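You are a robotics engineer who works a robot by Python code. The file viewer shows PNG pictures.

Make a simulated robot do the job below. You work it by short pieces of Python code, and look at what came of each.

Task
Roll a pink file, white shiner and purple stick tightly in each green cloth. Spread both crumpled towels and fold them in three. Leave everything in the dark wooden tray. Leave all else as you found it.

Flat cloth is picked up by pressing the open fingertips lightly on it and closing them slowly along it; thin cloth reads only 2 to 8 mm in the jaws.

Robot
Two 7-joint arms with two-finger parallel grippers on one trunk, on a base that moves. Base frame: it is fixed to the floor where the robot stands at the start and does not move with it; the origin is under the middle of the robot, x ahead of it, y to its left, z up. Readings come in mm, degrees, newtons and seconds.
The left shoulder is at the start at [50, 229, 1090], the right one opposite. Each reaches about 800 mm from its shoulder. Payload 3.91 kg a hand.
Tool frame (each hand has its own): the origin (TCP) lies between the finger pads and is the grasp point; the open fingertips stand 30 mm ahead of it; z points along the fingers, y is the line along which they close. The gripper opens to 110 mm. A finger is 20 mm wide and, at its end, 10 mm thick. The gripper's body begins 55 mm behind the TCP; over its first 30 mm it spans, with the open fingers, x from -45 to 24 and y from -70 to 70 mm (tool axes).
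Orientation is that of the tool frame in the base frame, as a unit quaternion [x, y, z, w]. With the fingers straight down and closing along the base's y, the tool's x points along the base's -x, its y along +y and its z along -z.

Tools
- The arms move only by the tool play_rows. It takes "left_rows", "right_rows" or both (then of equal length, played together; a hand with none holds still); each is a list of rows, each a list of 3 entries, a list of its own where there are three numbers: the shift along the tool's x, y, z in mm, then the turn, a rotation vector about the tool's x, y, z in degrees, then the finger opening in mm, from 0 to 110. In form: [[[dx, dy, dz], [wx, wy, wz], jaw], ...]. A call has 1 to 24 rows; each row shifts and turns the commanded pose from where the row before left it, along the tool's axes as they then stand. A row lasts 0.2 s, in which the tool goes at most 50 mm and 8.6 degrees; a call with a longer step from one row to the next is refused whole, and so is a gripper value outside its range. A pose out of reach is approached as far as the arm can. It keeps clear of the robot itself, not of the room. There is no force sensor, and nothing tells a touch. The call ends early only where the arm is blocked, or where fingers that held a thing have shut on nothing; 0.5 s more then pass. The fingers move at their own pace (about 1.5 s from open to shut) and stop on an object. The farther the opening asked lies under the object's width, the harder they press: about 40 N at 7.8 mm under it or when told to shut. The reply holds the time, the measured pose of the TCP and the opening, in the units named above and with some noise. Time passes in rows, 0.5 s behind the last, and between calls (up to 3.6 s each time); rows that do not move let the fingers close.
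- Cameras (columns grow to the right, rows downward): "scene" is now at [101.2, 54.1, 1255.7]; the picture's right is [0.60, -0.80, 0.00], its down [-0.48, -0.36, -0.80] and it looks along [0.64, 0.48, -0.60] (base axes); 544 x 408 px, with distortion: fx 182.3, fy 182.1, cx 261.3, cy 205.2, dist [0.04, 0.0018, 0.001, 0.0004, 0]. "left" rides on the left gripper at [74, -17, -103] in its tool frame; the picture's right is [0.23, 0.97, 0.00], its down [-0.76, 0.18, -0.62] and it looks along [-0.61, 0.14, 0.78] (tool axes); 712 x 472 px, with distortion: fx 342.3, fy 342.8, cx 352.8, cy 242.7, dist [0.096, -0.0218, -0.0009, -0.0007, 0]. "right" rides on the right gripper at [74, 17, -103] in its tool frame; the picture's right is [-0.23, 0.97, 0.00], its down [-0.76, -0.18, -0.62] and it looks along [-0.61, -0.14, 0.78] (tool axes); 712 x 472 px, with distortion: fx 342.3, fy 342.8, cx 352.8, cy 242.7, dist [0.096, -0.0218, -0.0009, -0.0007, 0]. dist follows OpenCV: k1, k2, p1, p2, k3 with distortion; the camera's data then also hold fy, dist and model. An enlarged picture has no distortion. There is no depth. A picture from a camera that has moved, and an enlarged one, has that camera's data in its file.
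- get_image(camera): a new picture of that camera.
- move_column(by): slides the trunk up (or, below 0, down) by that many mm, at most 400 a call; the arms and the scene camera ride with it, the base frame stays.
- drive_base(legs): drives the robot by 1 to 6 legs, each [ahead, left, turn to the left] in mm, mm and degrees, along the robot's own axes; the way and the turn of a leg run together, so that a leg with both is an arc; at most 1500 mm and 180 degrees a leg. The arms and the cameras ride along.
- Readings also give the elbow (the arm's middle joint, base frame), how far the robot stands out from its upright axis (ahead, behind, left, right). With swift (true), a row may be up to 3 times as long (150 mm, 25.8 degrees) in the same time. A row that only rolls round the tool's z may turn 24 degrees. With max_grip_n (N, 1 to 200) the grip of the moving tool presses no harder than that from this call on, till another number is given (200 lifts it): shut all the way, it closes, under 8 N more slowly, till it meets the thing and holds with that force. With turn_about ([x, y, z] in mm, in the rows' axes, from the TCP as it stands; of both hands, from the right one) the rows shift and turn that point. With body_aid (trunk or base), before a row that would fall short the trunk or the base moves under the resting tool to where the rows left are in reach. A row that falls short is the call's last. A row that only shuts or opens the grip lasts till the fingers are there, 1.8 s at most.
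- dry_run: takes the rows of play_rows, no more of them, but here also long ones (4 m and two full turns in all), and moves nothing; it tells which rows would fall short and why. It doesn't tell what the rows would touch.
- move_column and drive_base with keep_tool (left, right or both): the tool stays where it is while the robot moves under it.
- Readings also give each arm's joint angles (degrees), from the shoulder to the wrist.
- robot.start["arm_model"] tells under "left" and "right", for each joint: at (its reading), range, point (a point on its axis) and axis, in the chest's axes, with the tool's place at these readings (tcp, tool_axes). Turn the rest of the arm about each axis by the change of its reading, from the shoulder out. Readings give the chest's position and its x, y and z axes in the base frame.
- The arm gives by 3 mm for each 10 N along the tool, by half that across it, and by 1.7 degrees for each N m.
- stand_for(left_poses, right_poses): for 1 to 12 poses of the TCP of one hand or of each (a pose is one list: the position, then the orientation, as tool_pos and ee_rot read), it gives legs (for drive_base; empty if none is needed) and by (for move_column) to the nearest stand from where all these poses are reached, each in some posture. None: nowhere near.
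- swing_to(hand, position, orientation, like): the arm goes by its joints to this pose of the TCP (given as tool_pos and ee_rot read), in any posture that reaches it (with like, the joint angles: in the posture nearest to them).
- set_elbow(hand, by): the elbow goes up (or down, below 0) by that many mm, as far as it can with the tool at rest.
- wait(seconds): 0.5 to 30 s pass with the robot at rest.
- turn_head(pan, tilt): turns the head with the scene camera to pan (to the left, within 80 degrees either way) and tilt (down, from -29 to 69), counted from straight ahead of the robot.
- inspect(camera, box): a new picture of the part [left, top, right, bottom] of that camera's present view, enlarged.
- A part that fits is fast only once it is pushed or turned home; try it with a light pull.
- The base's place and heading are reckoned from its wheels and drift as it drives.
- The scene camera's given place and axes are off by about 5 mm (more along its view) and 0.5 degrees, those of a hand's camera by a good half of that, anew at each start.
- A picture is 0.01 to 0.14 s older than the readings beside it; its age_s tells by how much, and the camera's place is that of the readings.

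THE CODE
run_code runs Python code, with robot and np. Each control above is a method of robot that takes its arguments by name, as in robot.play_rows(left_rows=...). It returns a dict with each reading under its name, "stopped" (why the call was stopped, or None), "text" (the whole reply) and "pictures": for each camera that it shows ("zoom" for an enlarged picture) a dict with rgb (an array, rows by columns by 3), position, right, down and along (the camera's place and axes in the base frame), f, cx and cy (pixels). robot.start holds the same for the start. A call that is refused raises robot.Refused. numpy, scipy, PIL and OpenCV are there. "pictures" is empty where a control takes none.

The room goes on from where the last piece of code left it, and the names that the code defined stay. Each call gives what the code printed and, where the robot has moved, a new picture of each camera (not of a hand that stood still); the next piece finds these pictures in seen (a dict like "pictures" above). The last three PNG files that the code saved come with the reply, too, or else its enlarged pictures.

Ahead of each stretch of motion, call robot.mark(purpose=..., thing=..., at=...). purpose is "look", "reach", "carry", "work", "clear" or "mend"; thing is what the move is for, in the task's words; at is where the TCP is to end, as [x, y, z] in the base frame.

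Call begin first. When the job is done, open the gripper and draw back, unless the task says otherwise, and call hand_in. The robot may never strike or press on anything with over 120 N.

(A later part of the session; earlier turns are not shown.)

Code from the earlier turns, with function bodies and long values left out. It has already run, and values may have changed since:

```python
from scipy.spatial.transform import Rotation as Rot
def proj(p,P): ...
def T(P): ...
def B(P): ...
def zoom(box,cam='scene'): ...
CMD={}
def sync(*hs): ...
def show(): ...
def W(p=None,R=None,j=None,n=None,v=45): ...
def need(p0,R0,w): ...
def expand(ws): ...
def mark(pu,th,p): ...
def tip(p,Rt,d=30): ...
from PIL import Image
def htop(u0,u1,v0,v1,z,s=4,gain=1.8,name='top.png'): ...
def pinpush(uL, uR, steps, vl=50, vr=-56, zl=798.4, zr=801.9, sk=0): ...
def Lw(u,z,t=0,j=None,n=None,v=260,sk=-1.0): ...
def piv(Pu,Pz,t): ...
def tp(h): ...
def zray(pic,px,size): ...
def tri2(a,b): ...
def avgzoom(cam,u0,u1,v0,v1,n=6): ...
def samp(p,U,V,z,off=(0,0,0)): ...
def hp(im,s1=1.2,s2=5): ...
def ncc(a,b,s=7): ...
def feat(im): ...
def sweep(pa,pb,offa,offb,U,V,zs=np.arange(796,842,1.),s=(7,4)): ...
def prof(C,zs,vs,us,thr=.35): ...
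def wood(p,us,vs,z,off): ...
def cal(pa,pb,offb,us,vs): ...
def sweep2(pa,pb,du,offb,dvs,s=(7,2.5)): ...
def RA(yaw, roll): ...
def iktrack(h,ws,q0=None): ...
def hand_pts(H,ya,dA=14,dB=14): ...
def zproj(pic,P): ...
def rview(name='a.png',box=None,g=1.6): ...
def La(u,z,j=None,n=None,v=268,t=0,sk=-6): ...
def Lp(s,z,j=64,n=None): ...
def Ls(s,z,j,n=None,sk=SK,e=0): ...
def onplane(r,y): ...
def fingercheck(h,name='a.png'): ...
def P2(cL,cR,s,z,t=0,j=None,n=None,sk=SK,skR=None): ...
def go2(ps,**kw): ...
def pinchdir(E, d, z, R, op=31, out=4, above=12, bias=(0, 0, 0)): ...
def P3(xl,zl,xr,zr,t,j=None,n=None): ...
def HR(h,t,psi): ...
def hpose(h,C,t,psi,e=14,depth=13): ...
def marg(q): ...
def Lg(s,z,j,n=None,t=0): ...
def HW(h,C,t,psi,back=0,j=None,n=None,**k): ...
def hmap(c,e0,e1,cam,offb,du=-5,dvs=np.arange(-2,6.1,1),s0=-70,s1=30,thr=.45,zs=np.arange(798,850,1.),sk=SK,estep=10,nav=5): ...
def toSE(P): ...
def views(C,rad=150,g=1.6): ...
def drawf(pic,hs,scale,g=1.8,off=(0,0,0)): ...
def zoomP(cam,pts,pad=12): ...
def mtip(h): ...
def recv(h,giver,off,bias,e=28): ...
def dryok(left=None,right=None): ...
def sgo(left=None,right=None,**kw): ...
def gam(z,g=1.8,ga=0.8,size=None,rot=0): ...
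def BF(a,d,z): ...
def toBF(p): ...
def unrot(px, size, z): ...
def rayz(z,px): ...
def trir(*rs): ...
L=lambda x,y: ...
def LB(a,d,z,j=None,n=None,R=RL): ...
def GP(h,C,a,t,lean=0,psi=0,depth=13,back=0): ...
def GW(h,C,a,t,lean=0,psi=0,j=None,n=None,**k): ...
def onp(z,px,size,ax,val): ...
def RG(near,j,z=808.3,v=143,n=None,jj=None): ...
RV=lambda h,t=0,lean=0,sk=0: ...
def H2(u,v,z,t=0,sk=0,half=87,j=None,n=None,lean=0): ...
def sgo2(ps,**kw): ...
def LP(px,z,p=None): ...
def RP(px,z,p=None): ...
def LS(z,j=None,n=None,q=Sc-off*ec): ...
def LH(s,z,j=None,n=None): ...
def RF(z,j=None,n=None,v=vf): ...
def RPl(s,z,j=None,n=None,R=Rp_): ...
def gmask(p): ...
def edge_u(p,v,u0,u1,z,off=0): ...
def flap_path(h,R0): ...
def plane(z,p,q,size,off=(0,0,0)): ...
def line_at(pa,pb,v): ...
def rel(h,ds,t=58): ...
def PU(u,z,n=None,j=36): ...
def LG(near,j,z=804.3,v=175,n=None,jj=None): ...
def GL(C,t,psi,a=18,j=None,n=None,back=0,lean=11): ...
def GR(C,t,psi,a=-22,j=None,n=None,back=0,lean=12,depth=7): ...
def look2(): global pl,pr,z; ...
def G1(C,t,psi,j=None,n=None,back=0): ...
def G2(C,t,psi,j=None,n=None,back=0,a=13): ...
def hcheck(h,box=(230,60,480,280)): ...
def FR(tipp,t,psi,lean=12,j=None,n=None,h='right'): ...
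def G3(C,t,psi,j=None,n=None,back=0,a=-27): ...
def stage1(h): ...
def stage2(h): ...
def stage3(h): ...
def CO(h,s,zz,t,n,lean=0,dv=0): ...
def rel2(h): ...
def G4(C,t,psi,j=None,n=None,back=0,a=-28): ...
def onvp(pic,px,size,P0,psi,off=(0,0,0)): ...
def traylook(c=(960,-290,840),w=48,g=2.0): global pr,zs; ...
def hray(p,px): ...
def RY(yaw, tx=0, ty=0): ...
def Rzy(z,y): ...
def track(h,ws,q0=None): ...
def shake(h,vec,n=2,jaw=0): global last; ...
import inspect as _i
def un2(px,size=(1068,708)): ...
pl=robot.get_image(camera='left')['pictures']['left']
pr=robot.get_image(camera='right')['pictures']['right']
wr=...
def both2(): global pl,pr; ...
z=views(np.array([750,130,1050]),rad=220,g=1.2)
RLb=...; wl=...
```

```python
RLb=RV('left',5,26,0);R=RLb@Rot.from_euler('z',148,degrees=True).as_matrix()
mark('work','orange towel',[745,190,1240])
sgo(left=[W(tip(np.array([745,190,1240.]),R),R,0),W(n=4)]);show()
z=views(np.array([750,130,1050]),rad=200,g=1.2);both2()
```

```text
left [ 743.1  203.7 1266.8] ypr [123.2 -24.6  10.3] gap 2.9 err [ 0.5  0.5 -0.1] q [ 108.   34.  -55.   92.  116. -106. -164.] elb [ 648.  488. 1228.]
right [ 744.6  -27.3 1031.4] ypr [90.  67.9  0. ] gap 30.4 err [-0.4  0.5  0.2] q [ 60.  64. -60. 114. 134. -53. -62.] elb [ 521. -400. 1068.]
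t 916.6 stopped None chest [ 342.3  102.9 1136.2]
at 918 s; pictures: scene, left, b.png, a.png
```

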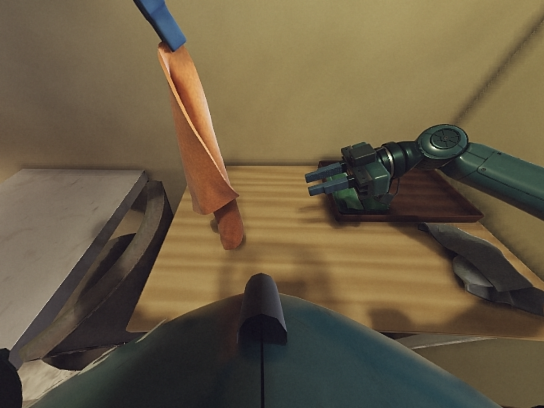

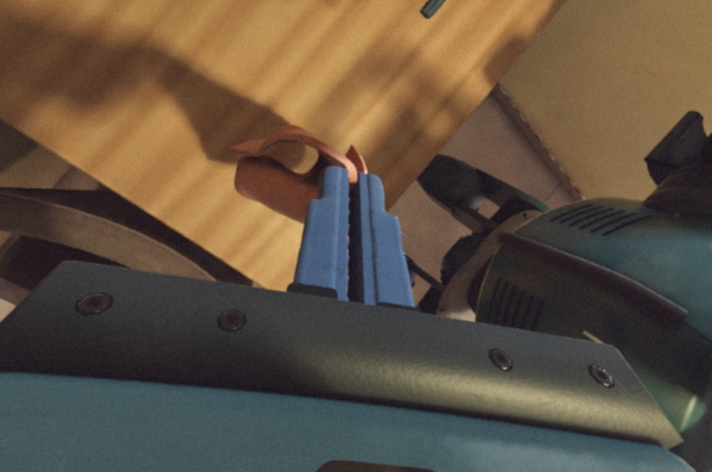

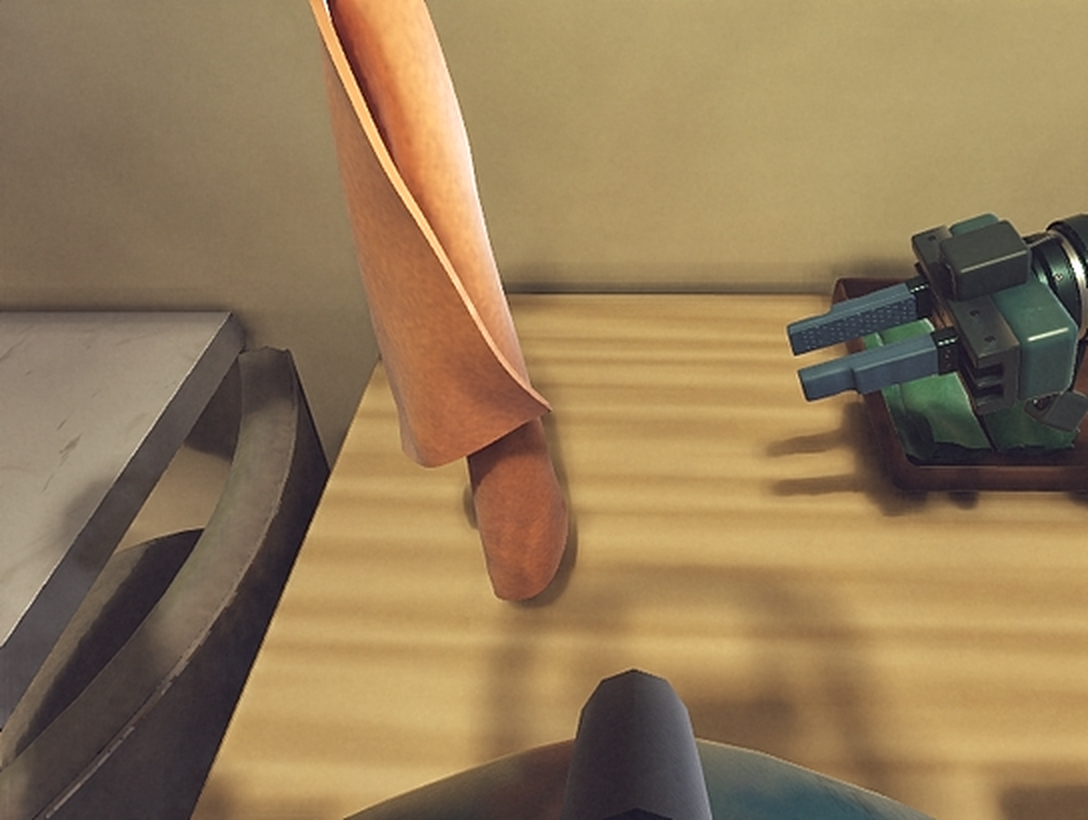

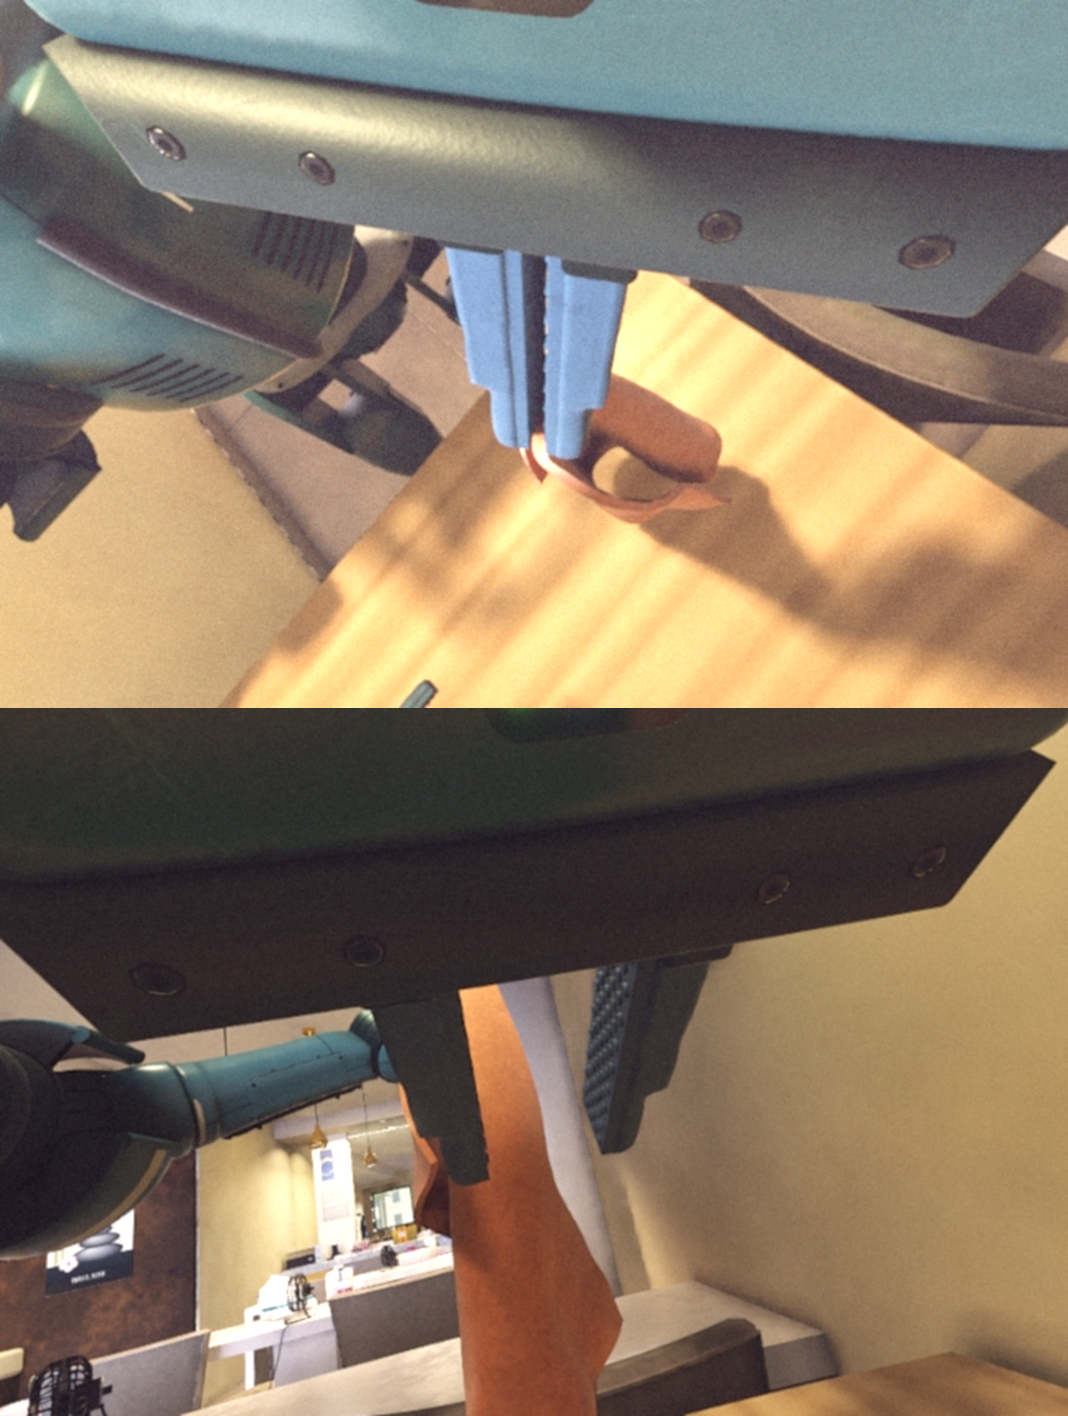

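```python
rs=zray(z,(552,410),(1088,820));rl=hray(pl,un2((543,483)))
Ac,e=trir(rs,rl);print(Ac,e,np.linalg.norm(Ac-mtip('left')))
uv=proj(pr,[B(Ac)])[0];print(uv)
zr=zoom([uv[0]-60,uv[1]-60,uv[0]+60,uv[1]+40],'right');gam(zr,2.0,0.7,size=(1068,708),rot=0).save('a.png');print(zr['rgb'].shape)
for px in((520,380),(500,355),(470,455),(510,432)):
    o,d=zray(z,px,(1088,820));print(px,[(o+d*(u-o[0])/d[0]).round().tolist() for u in(680,690,700,710)])
```

```text
[ 712.6  145.9 1017.2] [0.6, 0.6] 229.56199496648313
[405.  152.3]
(475, 712, 3)
(520, 380) [[680.0, 153.0, 1072.0], [690.0, 156.0, 1063.0], [700.0, 158.0, 1053.0], [710.0, 160.0, 1044.0]]
(500, 355) [[680.0, 160.0, 1088.0], [690.0, 163.0, 1079.0], [700.0, 166.0, 1071.0], [710.0, 168.0, 1062.0]]
(470, 455) [[680.0, 188.0, 1016.0], [690.0, 192.0, 1004.0], [700.0, 196.0, 993.0], [710.0, 199.0, 981.0]]
(510, 432) [[680.0, 163.0, 1035.0], [690.0, 166.0, 1024.0], [700.0, 169.0, 1013.0], [710.0, 172.0, 1002.0]]
at 922 s; pictures: a.png
```

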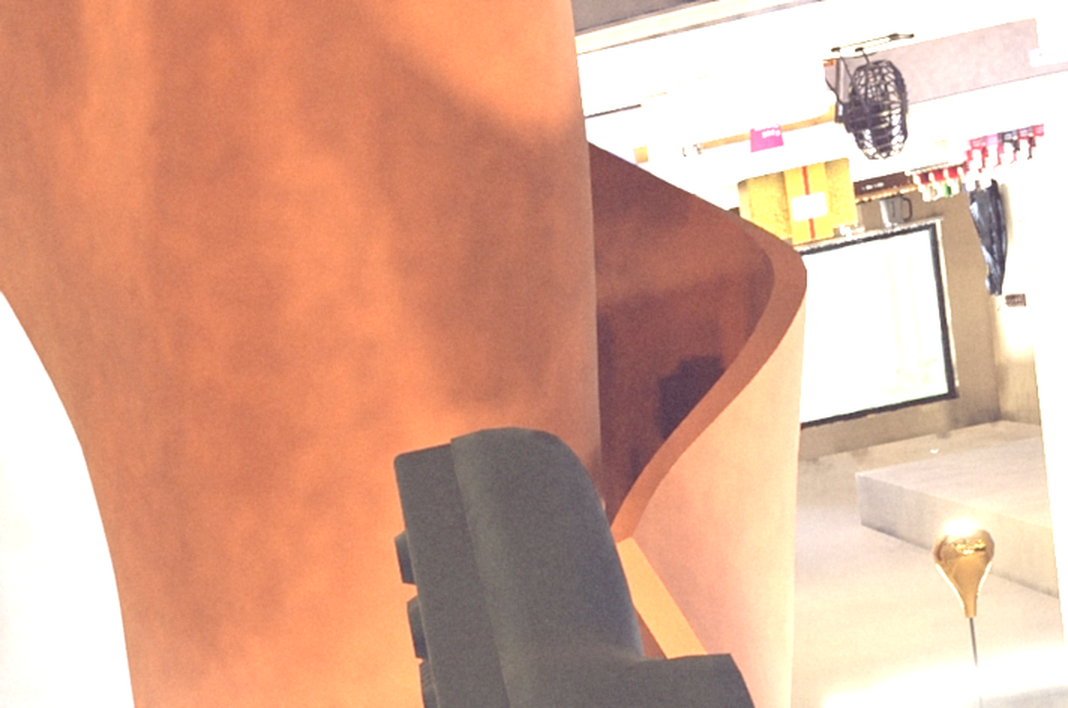

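```python
S=(1068,708);SS=(1088,820)
rr=zray(zr,(622,540),S);Ar,e=trir(rs,rr);print('A',Ar,e,trir(rs,rr,rl))
for ps in((510,432),(470,455),(445,464),(430,466)):
    for q in((690,440),(740,375),(790,280)):
        P,e=trir(zray(z,ps,SS),zray(zr,q,S))
        if e[0]<3: print(ps,q,P.round(),e)
for ps in((520,380),(500,355),(535,396)):
    P,e=trir(zray(z,ps,SS),zray(zr,(680,650),S));print('up',ps,P.round(),e)
for q in((598,450),(595,250)):
    o,d=zray(zr,q,S);print('body',[(o+d*(v-o[1])/d[1]).round().tolist() for v in(140,160,180)])
print(pr['position'],T(pr['position']))
```

```text
A [ 703.6  143.4 1030.2] [2.5, 2.5] (array([ 708.3,  145.6, 1027.6]), [4.4, 5.5, 6.5])
(510, 432) (690, 440) [ 693.  167. 1023.] [1.6, 1.6]
(470, 455) (740, 375) [ 682.  188. 1017.] [2.4, 2.4]
(445, 464) (790, 280) [ 676.  202. 1011.] [2.2, 2.2]
(430, 466) (790, 280) [ 674.  210. 1011.] [2.1, 2.1]
up (520, 380) [ 701.  158. 1050.] [2.1, 2.1]
up (500, 355) [ 704.  169. 1056.] [8.4, 8.4]
up (535, 396) [ 699.  151. 1045.] [2.0, 2.0]
body [[707.0, 140.0, 1021.0], [705.0, 160.0, 1023.0], [704.0, 180.0, 1024.0]]
body [[703.0, 140.0, 1000.0], [702.0, 160.0, 1000.0], [700.0, 180.0, 1000.0]]
[ 681.6  294.8 1001.4] [ 727.4 -149.5 1001.4]
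at 922 s; pictures: none, as the robot has not moved
```

```python
RRr=RV('right',0,73,20);al=RRr[:,2];up=-RRr[:,0];nb=RRr[:,1]*np.sign(RRr[0,1]);print(al,up,nb)
g=np.array([704.,143,1029])+29*al+11*up-5.5*nb;print(g)
ws=[W(tip(g-60*al,RRr),RRr,22),W(tip(g-25*al,RRr),RRr,22,n=2),W(tip(g,RRr),RRr,22,n=2),W(n=1)]
track('right',ws)
mark('reach','orange towel',g)
sgo(right=ws);show()
z=views(np.array([710,150,1050]),rad=110,g=1.2);both2()
```

```text
[-0.3  0.9 -0.3] [-0.1  0.3  1. ] [ 0.9  0.3 -0. ]
[ 688.2  170.2 1031. ]
right [ 718.   89. 1057.] [ 66.  41. -64. 107. 135. -59. -61.] err 0.0 elb [ 613. -321. 1044.]
right [ 706.  121. 1047.] [ 66.  38. -66. 109. 131. -55. -59.] err 0.0 elb [ 623. -305. 1038.]
right [ 698.  143. 1040.] [ 66.  35. -68. 109. 129. -51. -57.] err 0.0 elb [ 631. -292. 1034.]
left [ 743.   203.5 1266.9] ypr [123.2 -24.6  10.3] gap 2.9 err [0.3 0.3 0. ] q [ 108.   34.  -55.   92.  116. -106. -164.] elb [ 648.  488. 1228.]
right [ 697.5  144.  1040.1] ypr [110.4  73.1  -0.3] gap 22.6 err [-0.5  0.7  0.3] q [ 66.  35. -68. 109. 129. -51. -57.] elb [ 631. -292. 1033.]
t 924.0 stopped None chest [ 342.2  102.8 1136.4]
at 926 s; pictures: scene, right, b.png, a.png
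```

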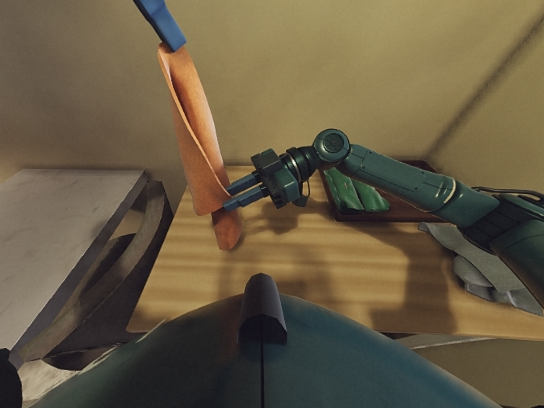

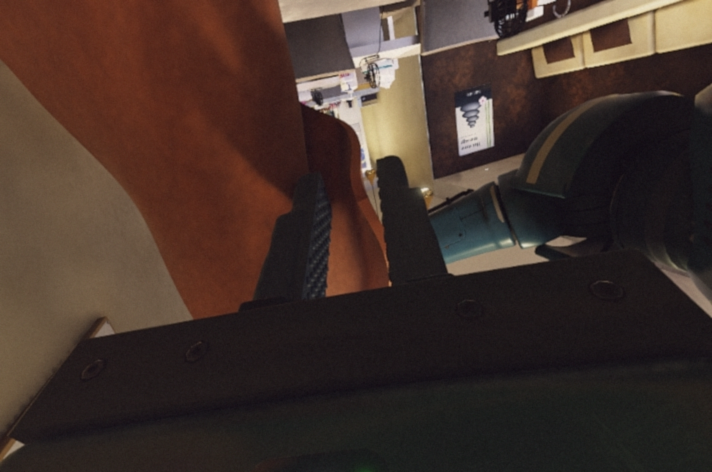

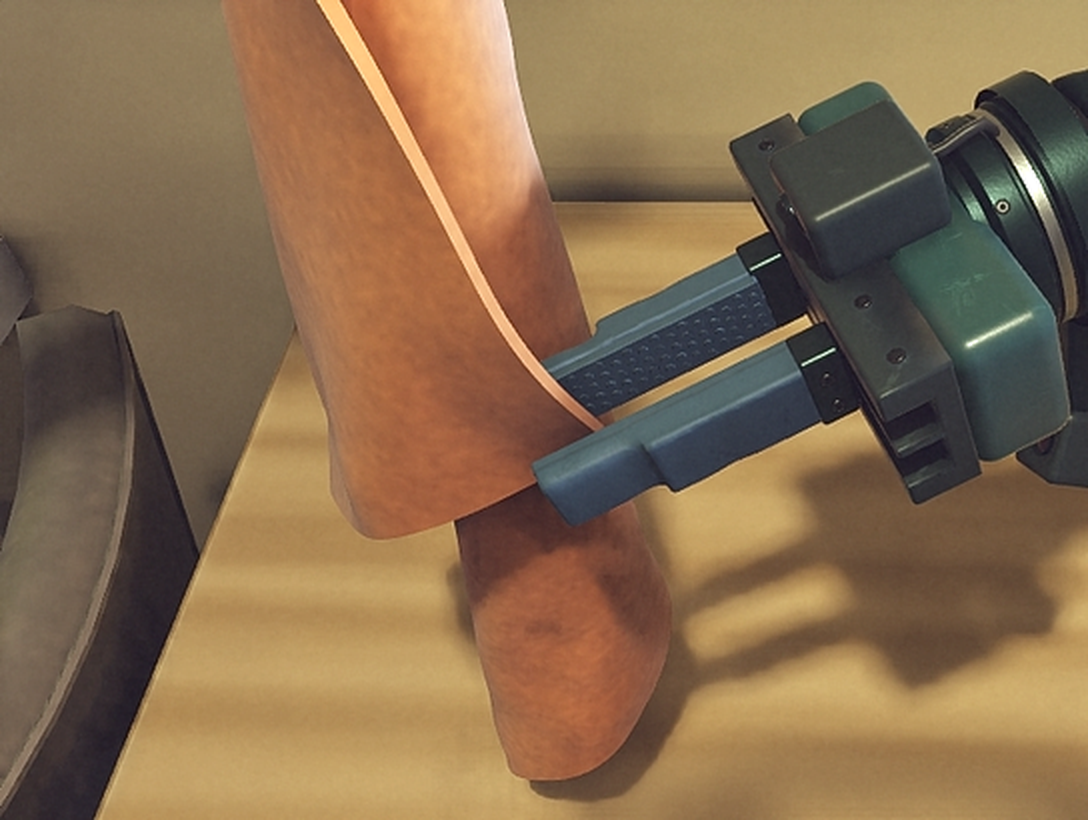

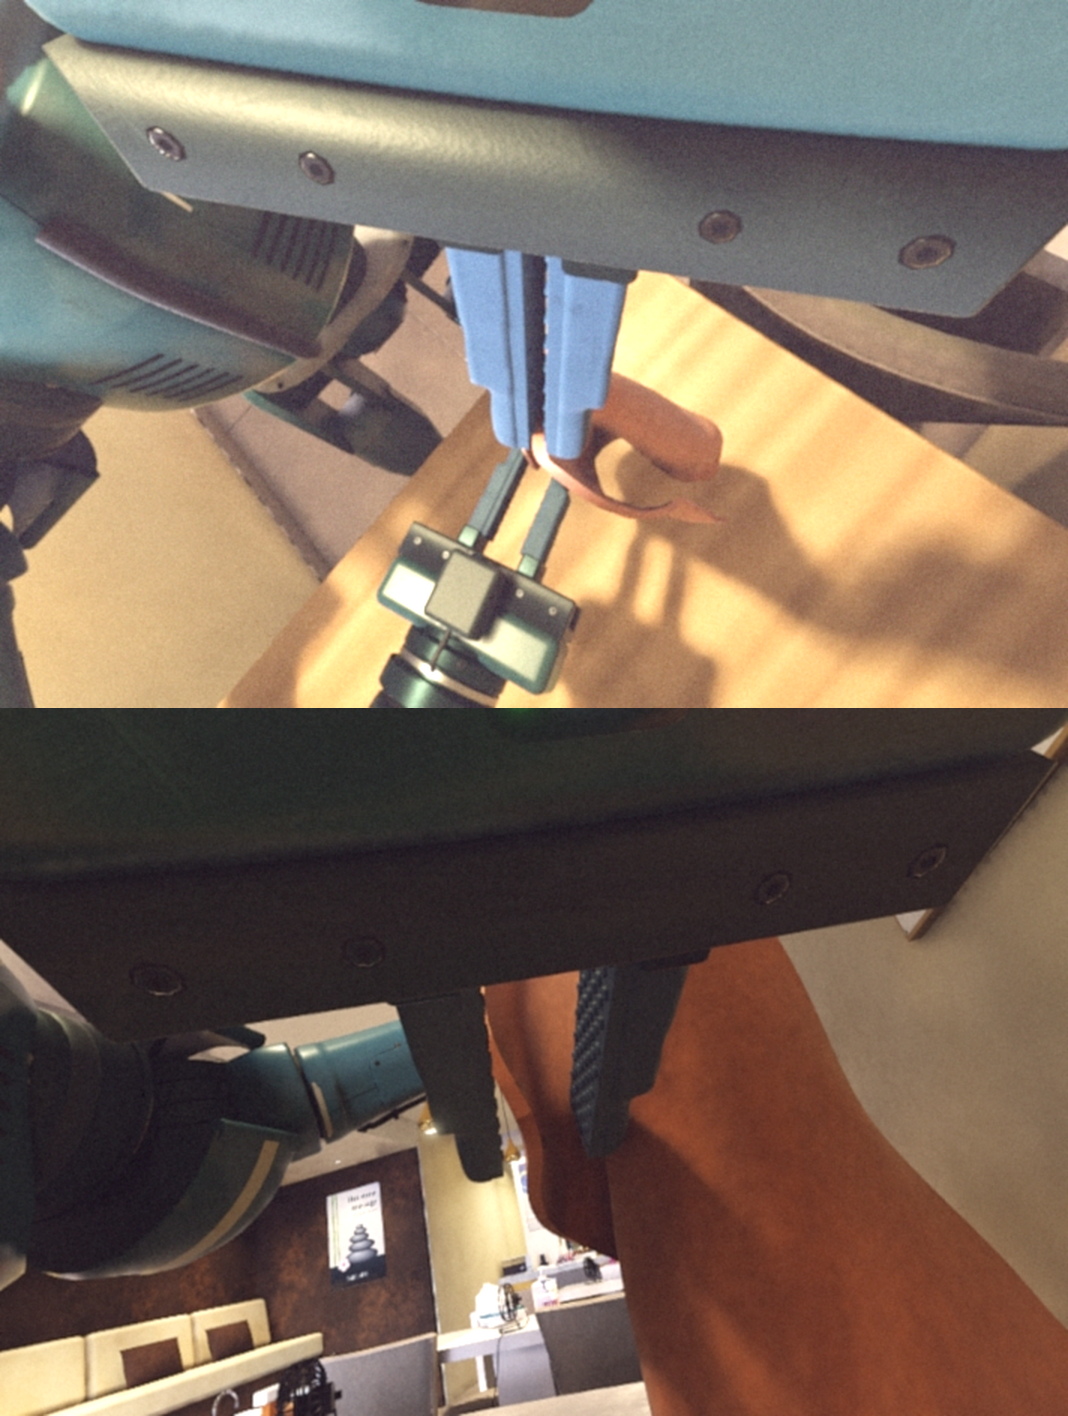

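```python
g2=g+3*al-3*nb
mark('reach','orange towel',g2)
sgo(right=[W(tip(g2,RRr),RRr,14,n=1),W(j=0,n=1),W(n=3)],max_grip_n=20);show()
RLf=RV('left',10,10,0);RRf=RV('right',10,10,0)
from scipy.spatial.transform import Slerp
def slerp(Ra,Rb,s): return Slerp([0,1],Rot.from_matrix([Ra,Rb]))([s]).as_matrix()[0]
Ra=CMD['left'][1].copy();Rb=CMD['right'][1].copy()
Lp=[(750,200,1230),(755,215,1215),(760,235,1205)];Rp=[(715,110,1065),(745,50,1130),(755,35,1208)]
wl=[W(tip(np.array(p,float),slerp(Ra,RLf,(k+1)/3)),slerp(Ra,RLf,(k+1)/3),0,n=6) for k,p in enumerate(Lp)]
wr=[W(tip(np.array(p,float),slerp(Rb,RRf,(k+1)/3)),slerp(Rb,RRf,(k+1)/3),0,n=6) for k,p in enumerate(Rp)]
print([round(np.linalg.norm(np.array(a)-b)) for a,b in zip(Lp,Rp)],slerp(Ra,RLf,.5)[:,0])
track('left',wl);track('right',wr)
```

```text
left [ 743.   203.7 1266.9] ypr [123.2 -24.6  10.3] gap 2.9 err [0.3 0.5 0. ] q [ 108.   34.  -55.   92.  116. -106. -164.] elb [ 648.  488. 1228.]
right [ 694.   145.9 1038.9] ypr [110.4  73.2  -0.2] gap 3.1 err [-0.3  1.  -0. ] q [ 65.  35. -68. 110. 128. -51. -57.] elb [ 631. -292. 1033.]
t 927.8 stopped None chest [ 342.3  103.  1136.4]
[191, 186, 200] [0.9 0.3 0.1]
left [ 744.  212. 1257.] [ 112.   39.  -62.   98.  114. -101. -116.] err 0.0 elb [ 629.  508. 1241.]
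left [ 748.  223. 1243.] [ 117.   40.  -70.  100.  113. -101.  -69.] err 0.0 elb [ 617.  513. 1257.]
left [ 755.  240. 1234.] [ 122.   40.  -78.   97.  116. -104.  -25.] err 0.0 elb [ 610.  511. 1272.]
right [ 720.   87. 1084.] [ 85.  42. -72. 112. 121. -61. -37.] err 0.0 elb [ 629. -323. 1122.]
right [ 745.   35. 1156.] [104.  40. -73. 105. 118. -82. -26.] err 0.0 elb [ 626. -316. 1204.]
right [ 750.   30. 1237.] [ 122.   28.  -78.   92.  115. -101.  -19.] err 0.0 elb [ 625. -257. 1290.]
at 928 s; pictures: scene, right
```

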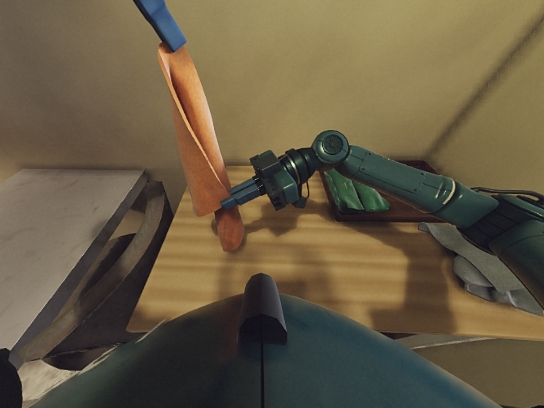

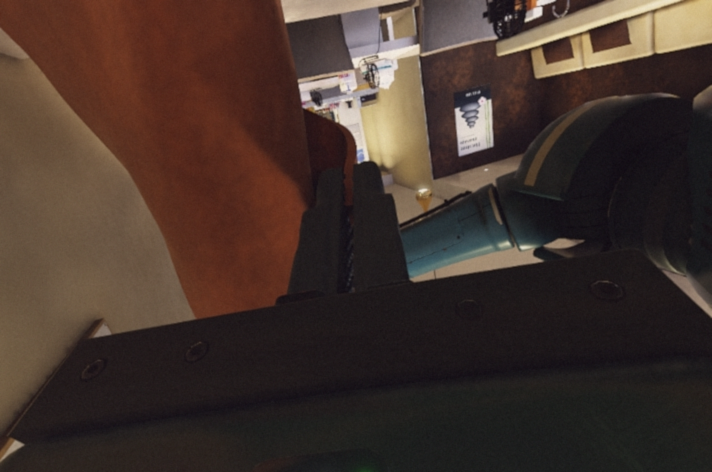

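```python
mark('work','orange towel',[755,35,1208])
sgo(left=wl,right=wr);show()
z=views(np.array([755,135,1050]),rad=220,g=1.2);both2()
```

```text
left [ 755.7  240.6 1234.1] ypr [-91.8   9.9  10.2] gap 2.9 err [0.8 0.4 0. ] q [ 122.   40.  -78.   96.  115. -104.  -25.] elb [ 610.  511. 1271.]
right [ 750.    30.1 1237.6] ypr [ 91.7   9.7 -10.3] gap 3.1 err [0.1 0.3 0.5] q [ 122.   28.  -78.   92.  115. -102.  -19.] elb [ 625. -257. 1290.]
t 932.5 stopped None chest [ 342.4  102.9 1135.6]
at 935 s; pictures: scene, right, left, b.png, a.png
```

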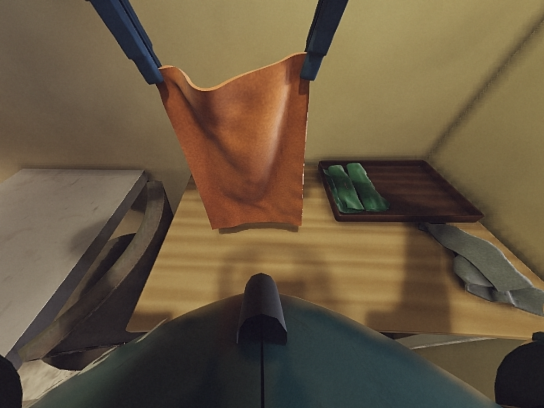

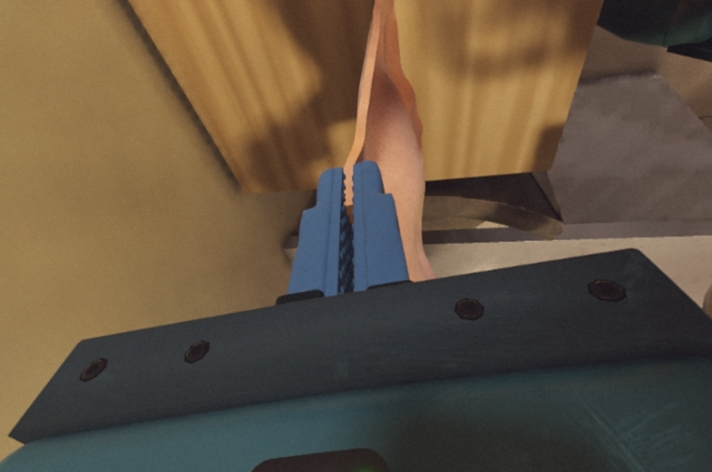

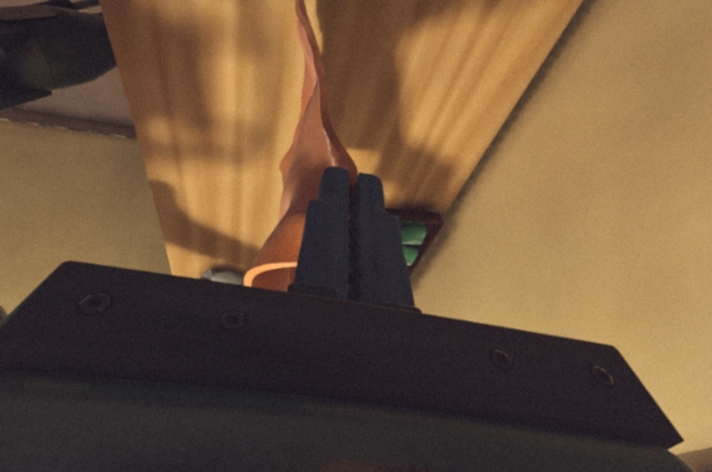

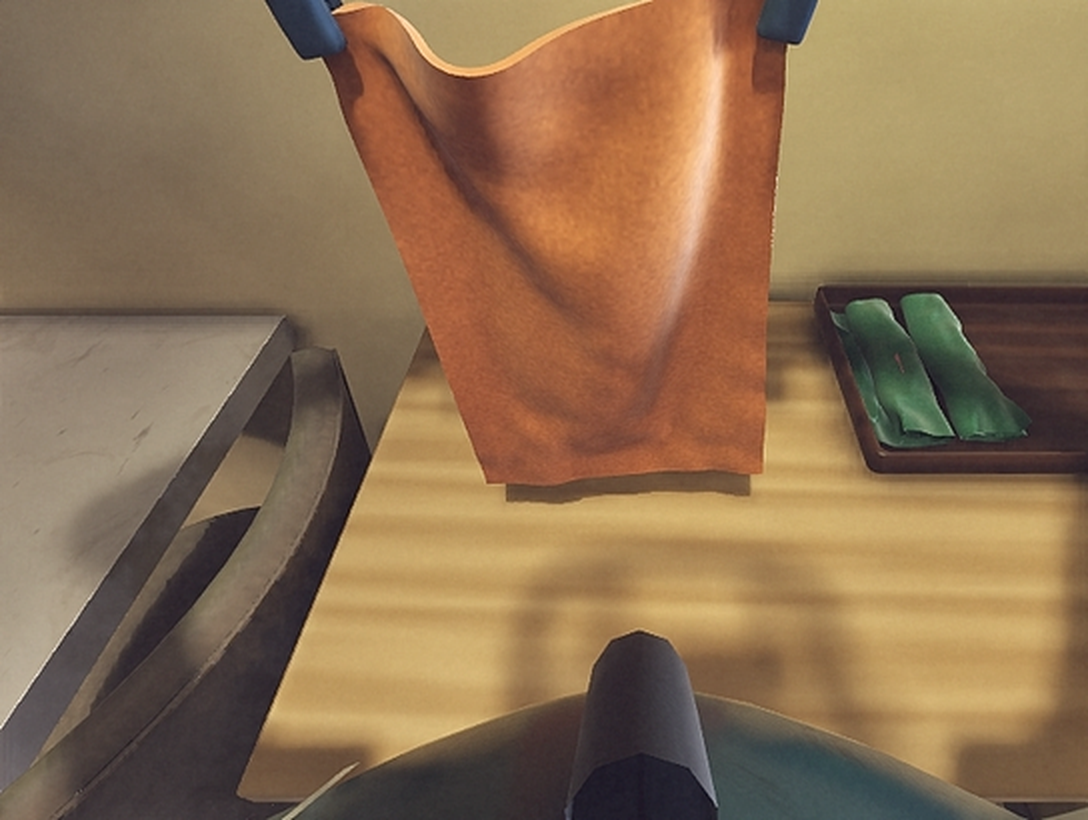

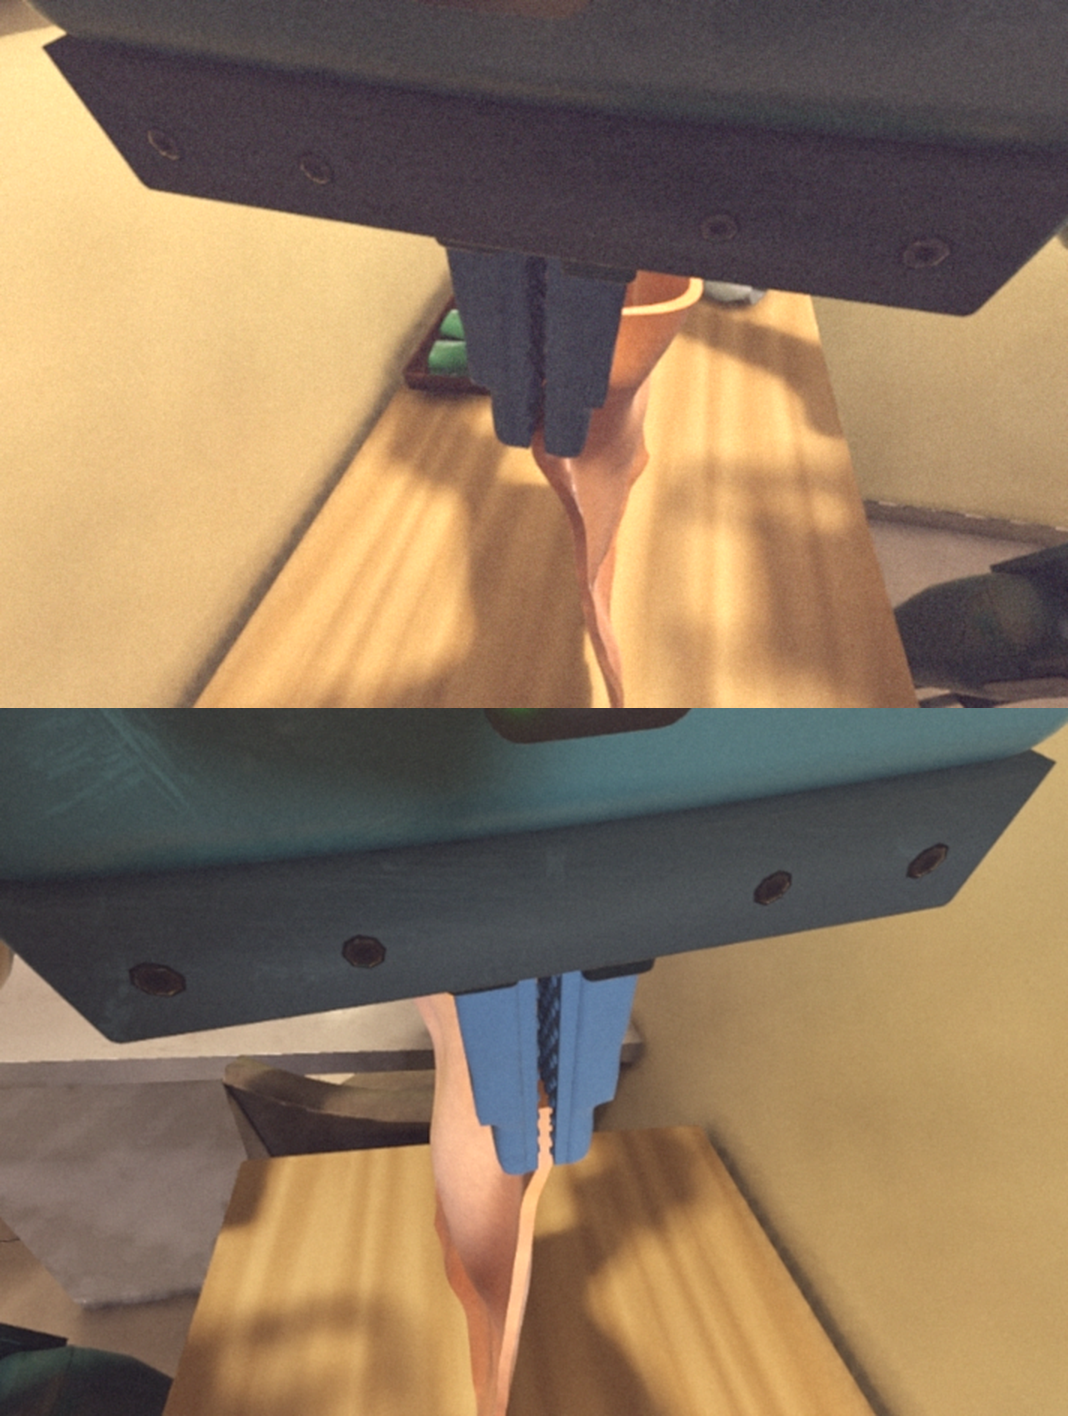

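```python
for px in((487,483),(763,472)):
    o,d=zray(z,px,SS);print([(o+d*(u-o[0])/d[0]).round().tolist() for u in(745,755,765)])
print(mtip('left'),mtip('right'))
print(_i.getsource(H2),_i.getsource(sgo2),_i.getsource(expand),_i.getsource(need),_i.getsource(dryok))
```

```text
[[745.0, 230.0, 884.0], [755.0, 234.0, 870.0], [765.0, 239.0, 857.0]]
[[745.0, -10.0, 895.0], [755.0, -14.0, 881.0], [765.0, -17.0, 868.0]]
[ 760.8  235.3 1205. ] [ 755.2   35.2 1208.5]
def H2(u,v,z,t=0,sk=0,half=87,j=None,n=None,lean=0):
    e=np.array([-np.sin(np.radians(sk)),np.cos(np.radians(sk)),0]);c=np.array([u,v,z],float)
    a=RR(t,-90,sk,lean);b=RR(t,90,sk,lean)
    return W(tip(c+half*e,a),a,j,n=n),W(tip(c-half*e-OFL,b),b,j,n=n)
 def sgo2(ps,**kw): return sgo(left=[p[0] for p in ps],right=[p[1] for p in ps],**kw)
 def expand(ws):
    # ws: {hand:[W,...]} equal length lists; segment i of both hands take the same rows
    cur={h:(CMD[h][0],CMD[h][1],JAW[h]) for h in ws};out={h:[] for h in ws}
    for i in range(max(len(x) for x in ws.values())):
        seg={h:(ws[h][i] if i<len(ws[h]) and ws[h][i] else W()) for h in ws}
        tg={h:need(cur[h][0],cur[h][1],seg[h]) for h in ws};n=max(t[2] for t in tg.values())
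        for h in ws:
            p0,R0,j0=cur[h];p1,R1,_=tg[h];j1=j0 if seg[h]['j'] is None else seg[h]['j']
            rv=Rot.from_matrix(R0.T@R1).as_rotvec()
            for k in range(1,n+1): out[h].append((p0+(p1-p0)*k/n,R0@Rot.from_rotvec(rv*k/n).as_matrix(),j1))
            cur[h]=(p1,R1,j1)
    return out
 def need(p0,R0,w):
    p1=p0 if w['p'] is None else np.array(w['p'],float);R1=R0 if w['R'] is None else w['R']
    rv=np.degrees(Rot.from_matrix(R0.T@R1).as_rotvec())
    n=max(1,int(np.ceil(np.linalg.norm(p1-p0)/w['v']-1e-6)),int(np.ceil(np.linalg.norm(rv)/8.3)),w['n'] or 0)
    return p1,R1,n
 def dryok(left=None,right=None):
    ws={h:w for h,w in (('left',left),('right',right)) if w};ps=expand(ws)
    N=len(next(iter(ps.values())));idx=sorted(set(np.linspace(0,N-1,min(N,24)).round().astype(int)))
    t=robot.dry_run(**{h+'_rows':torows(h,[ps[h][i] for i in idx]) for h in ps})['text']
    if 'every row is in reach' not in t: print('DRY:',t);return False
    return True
at 935 s; pictures: none, as the robot has not moved
```

```python
VC=125
def lay_path(u0,u1,Lh,vc,half,tend=36):
    ps=[H2(u0-60,vc,800+Lh+50,22,0,half,0,lean=3),H2(u0,vc,800+Lh+8,25,0,half,0,n=3,lean=3),H2(u0-25,vc,800+Lh-12,25,0,half,0,n=2,lean=3)]
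    ps+=[H2(u0-25-(u0-25-u1-45)*s,vc,800+Lh-12-(Lh-12-42)*s,25+(tend-25)*s,0,half,0,n=4,lean=3) for s in(1/3,2/3,1)]
    ps+=[H2(u1+15,vc,818,tend,0,half,0,n=2,lean=3),H2(u1,vc,810,tend,0,half,0,n=2,lean=3)]
    return ps
ps=lay_path(985,630,332,VC,110)
track('left',[p[0] for p in ps]);track('right',[p[1] for p in ps]);print(dryok([p[0] for p in ps],[p[1] for p in ps]))
```

```text
left [ 914.  237. 1210.] [117.  26. -87.  71.  94. -95. -44.] err 0.0 elb [ 652.  447. 1268.]
left [ 972.  237. 1167.] [112.  22. -89.  62.  89. -87. -49.] err 0.0 elb [ 671.  427. 1245.]
left [ 947.  237. 1147.] [111.  27. -89.  74.  89. -86. -43.] err 0.0 elb [ 663.  452. 1237.]
left [ 851.  237. 1054.] [106.  42. -93. 110.  78. -80. -20.] err 0.0 elb [ 634.  519. 1201.]
left [754. 237. 960.] [  97.   48. -101.  135.   57.  -80.    2.] err 0.0 elb [ 622.  543. 1159.]
left [657. 237. 866.] [  88.   37. -123.  144.   29.  -87.   29.] err 17.0 elb [ 657.  498. 1117.]
left [627. 237. 842.] [  89.   26. -134.  144.   24.  -90.   43.] err 21.8 elb [ 682.  450. 1114.]
left [612. 237. 834.] [  89.   19. -139.  144.   23.  -93.   52.] err 24.1 elb [ 694.  416. 1114.]
right [ 909.   13. 1213.] [118.  18. -87.  67.  96. -94. -41.] err 0.0 elb [ 653. -206. 1278.]
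right [ 967.   13. 1170.] [113.  14. -90.  57.  91. -86. -47.] err 0.0 elb [ 670. -185. 1253.]
right [ 942.   13. 1150.] [112.  19. -91.  69.  90. -85. -41.] err 0.0 elb [ 666. -212. 1248.]
right [ 846.   13. 1057.] [108.  32. -95. 106.  79. -79. -15.] err 0.0 elb [ 648. -278. 1217.]
right [749.  13. 963.] [ 100.   35. -103.  131.   59.  -80.    9.] err 0.0 elb [ 649. -292. 1178.]
right [652.  13. 870.] [  85.   27. -117.  143.   30.  -93.   31.] err 0.0 elb [ 668. -258. 1100.]
right [622.  13. 846.] [  78.   24. -121.  144.   24.  -98.   36.] err 1.6 elb [ 670. -241. 1067.]
right [607.  13. 838.] [  74.   23. -122.  144.   20. -102.   36.] err 3.9 elb [ 666. -234. 1046.]
DRY: left hand would fall short: row 19, 20, 21, 22, 23, 24 (row 19: joint 4 at its end (1 is at the shoulder); short by 23.0 mm and 1.0 degrees; the last pose is in reach with the trunk moved by 50.0 mm; with body_aid the robot looks for a place from which the rows are in reach)
right hand would fall short: row 23, 24 (row 23: joint 4 at its end (1 is at the shoulder); short by 9.0 mm and 0.0 degrees; the last pose is in reach with the trunk moved by 50.0 mm; with body_aid the robot looks for a place from which the rows are in reach)
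False
at 937 s; pictures: scene
```

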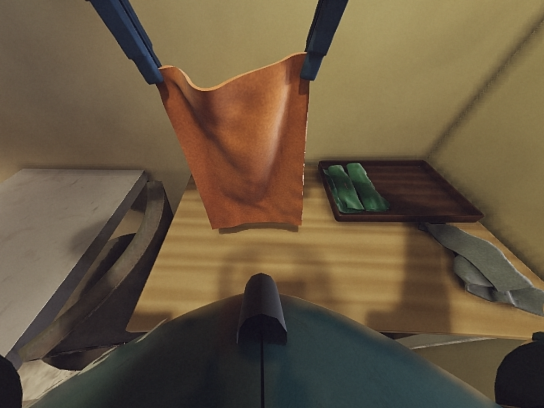

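```python
mark('carry','orange towel',[630,-7,810])
last=robot.move_column(by=55);sync();show()
VC=103
ps=lay_path(985,632,332,VC,110)
track('left',[p[0] for p in ps][-4:]);print(dryok([p[0] for p in ps],[p[1] for p in ps]))
```

```text
left [ 755.8  240.7 1288.5] ypr [-91.7   9.8  10.1] gap 2.9 err [0. 0. 0.] q [ 122.   40.  -79.   97.  116. -104.  -25.] elb [ 608.  512. 1328.]
right [ 750.8   29.9 1291.7] ypr [ 91.6   9.7 -10.3] gap 3.1 err [0. 0. 0.] q [ 122.   28.  -78.   92.  115. -101.  -19.] elb [ 624. -258. 1346.]
t 938.5 stopped None chest [ 342.4  102.9 1190.5]
left [755. 215. 960.] [  90.   41. -106.  131.   46.  -78.    8.] err 0.0 elb [ 644.  518. 1185.]
left [659. 215. 866.] [  72.   37. -120.  139.   15.  -89.   26.] err 0.0 elb [ 642.  498. 1102.]
left [629. 215. 842.] [  67.   34. -124.  139.    8.  -92.   29.] err 0.0 elb [ 638.  489. 1075.]
left [614. 215. 834.] [  64.   33. -126.  139.    5.  -94.   31.] err 0.0 elb [ 635.  484. 1064.]
True
at 939 s; pictures: scene, right, left
```

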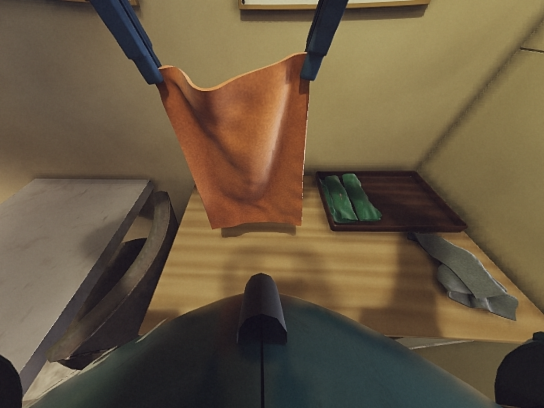

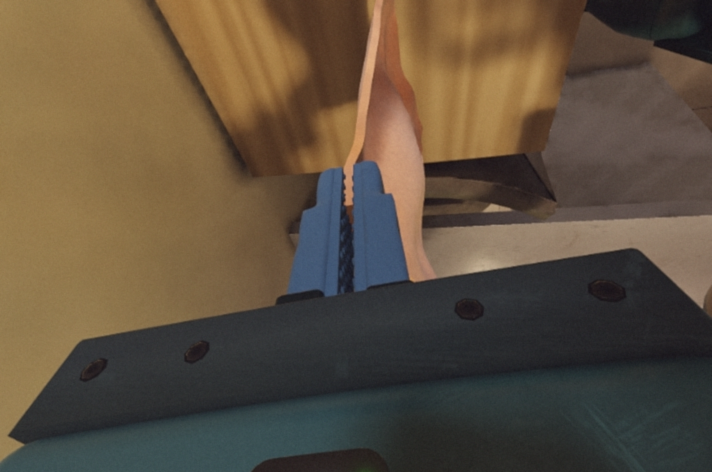

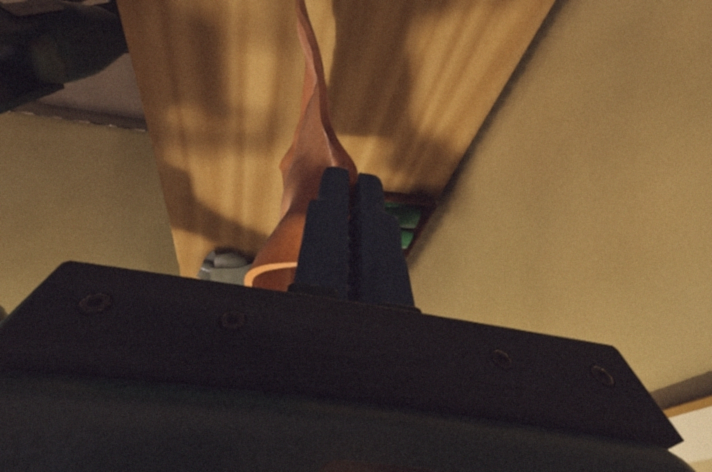

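```python
mark('work','orange towel',[632,-7,810])
sgo2(ps);show()
z=views(np.array([780,103,820]),rad=230,g=1.2)
```

```text
left [614.6 213.8 834.7] ypr [-92.    2.7  35.9] gap 2.9 err [ 0.2 -0.7  0.5] q [  66.   32. -127.  139.    5.  -94.   32.] elb [ 640.  480. 1070.]
right [607.9  -7.3 838. ] ypr [ 92.    2.8 -35.9] gap 3.1 err [-1.5  1.3  0.5] q [  66.   30. -127.  139.    6.  -94.   32.] elb [ 633. -274. 1070.]
t 945.3 stopped None chest [ 342.3  102.9 1191.6]
at 945 s; pictures: scene, right, left, b.png, a.png
```

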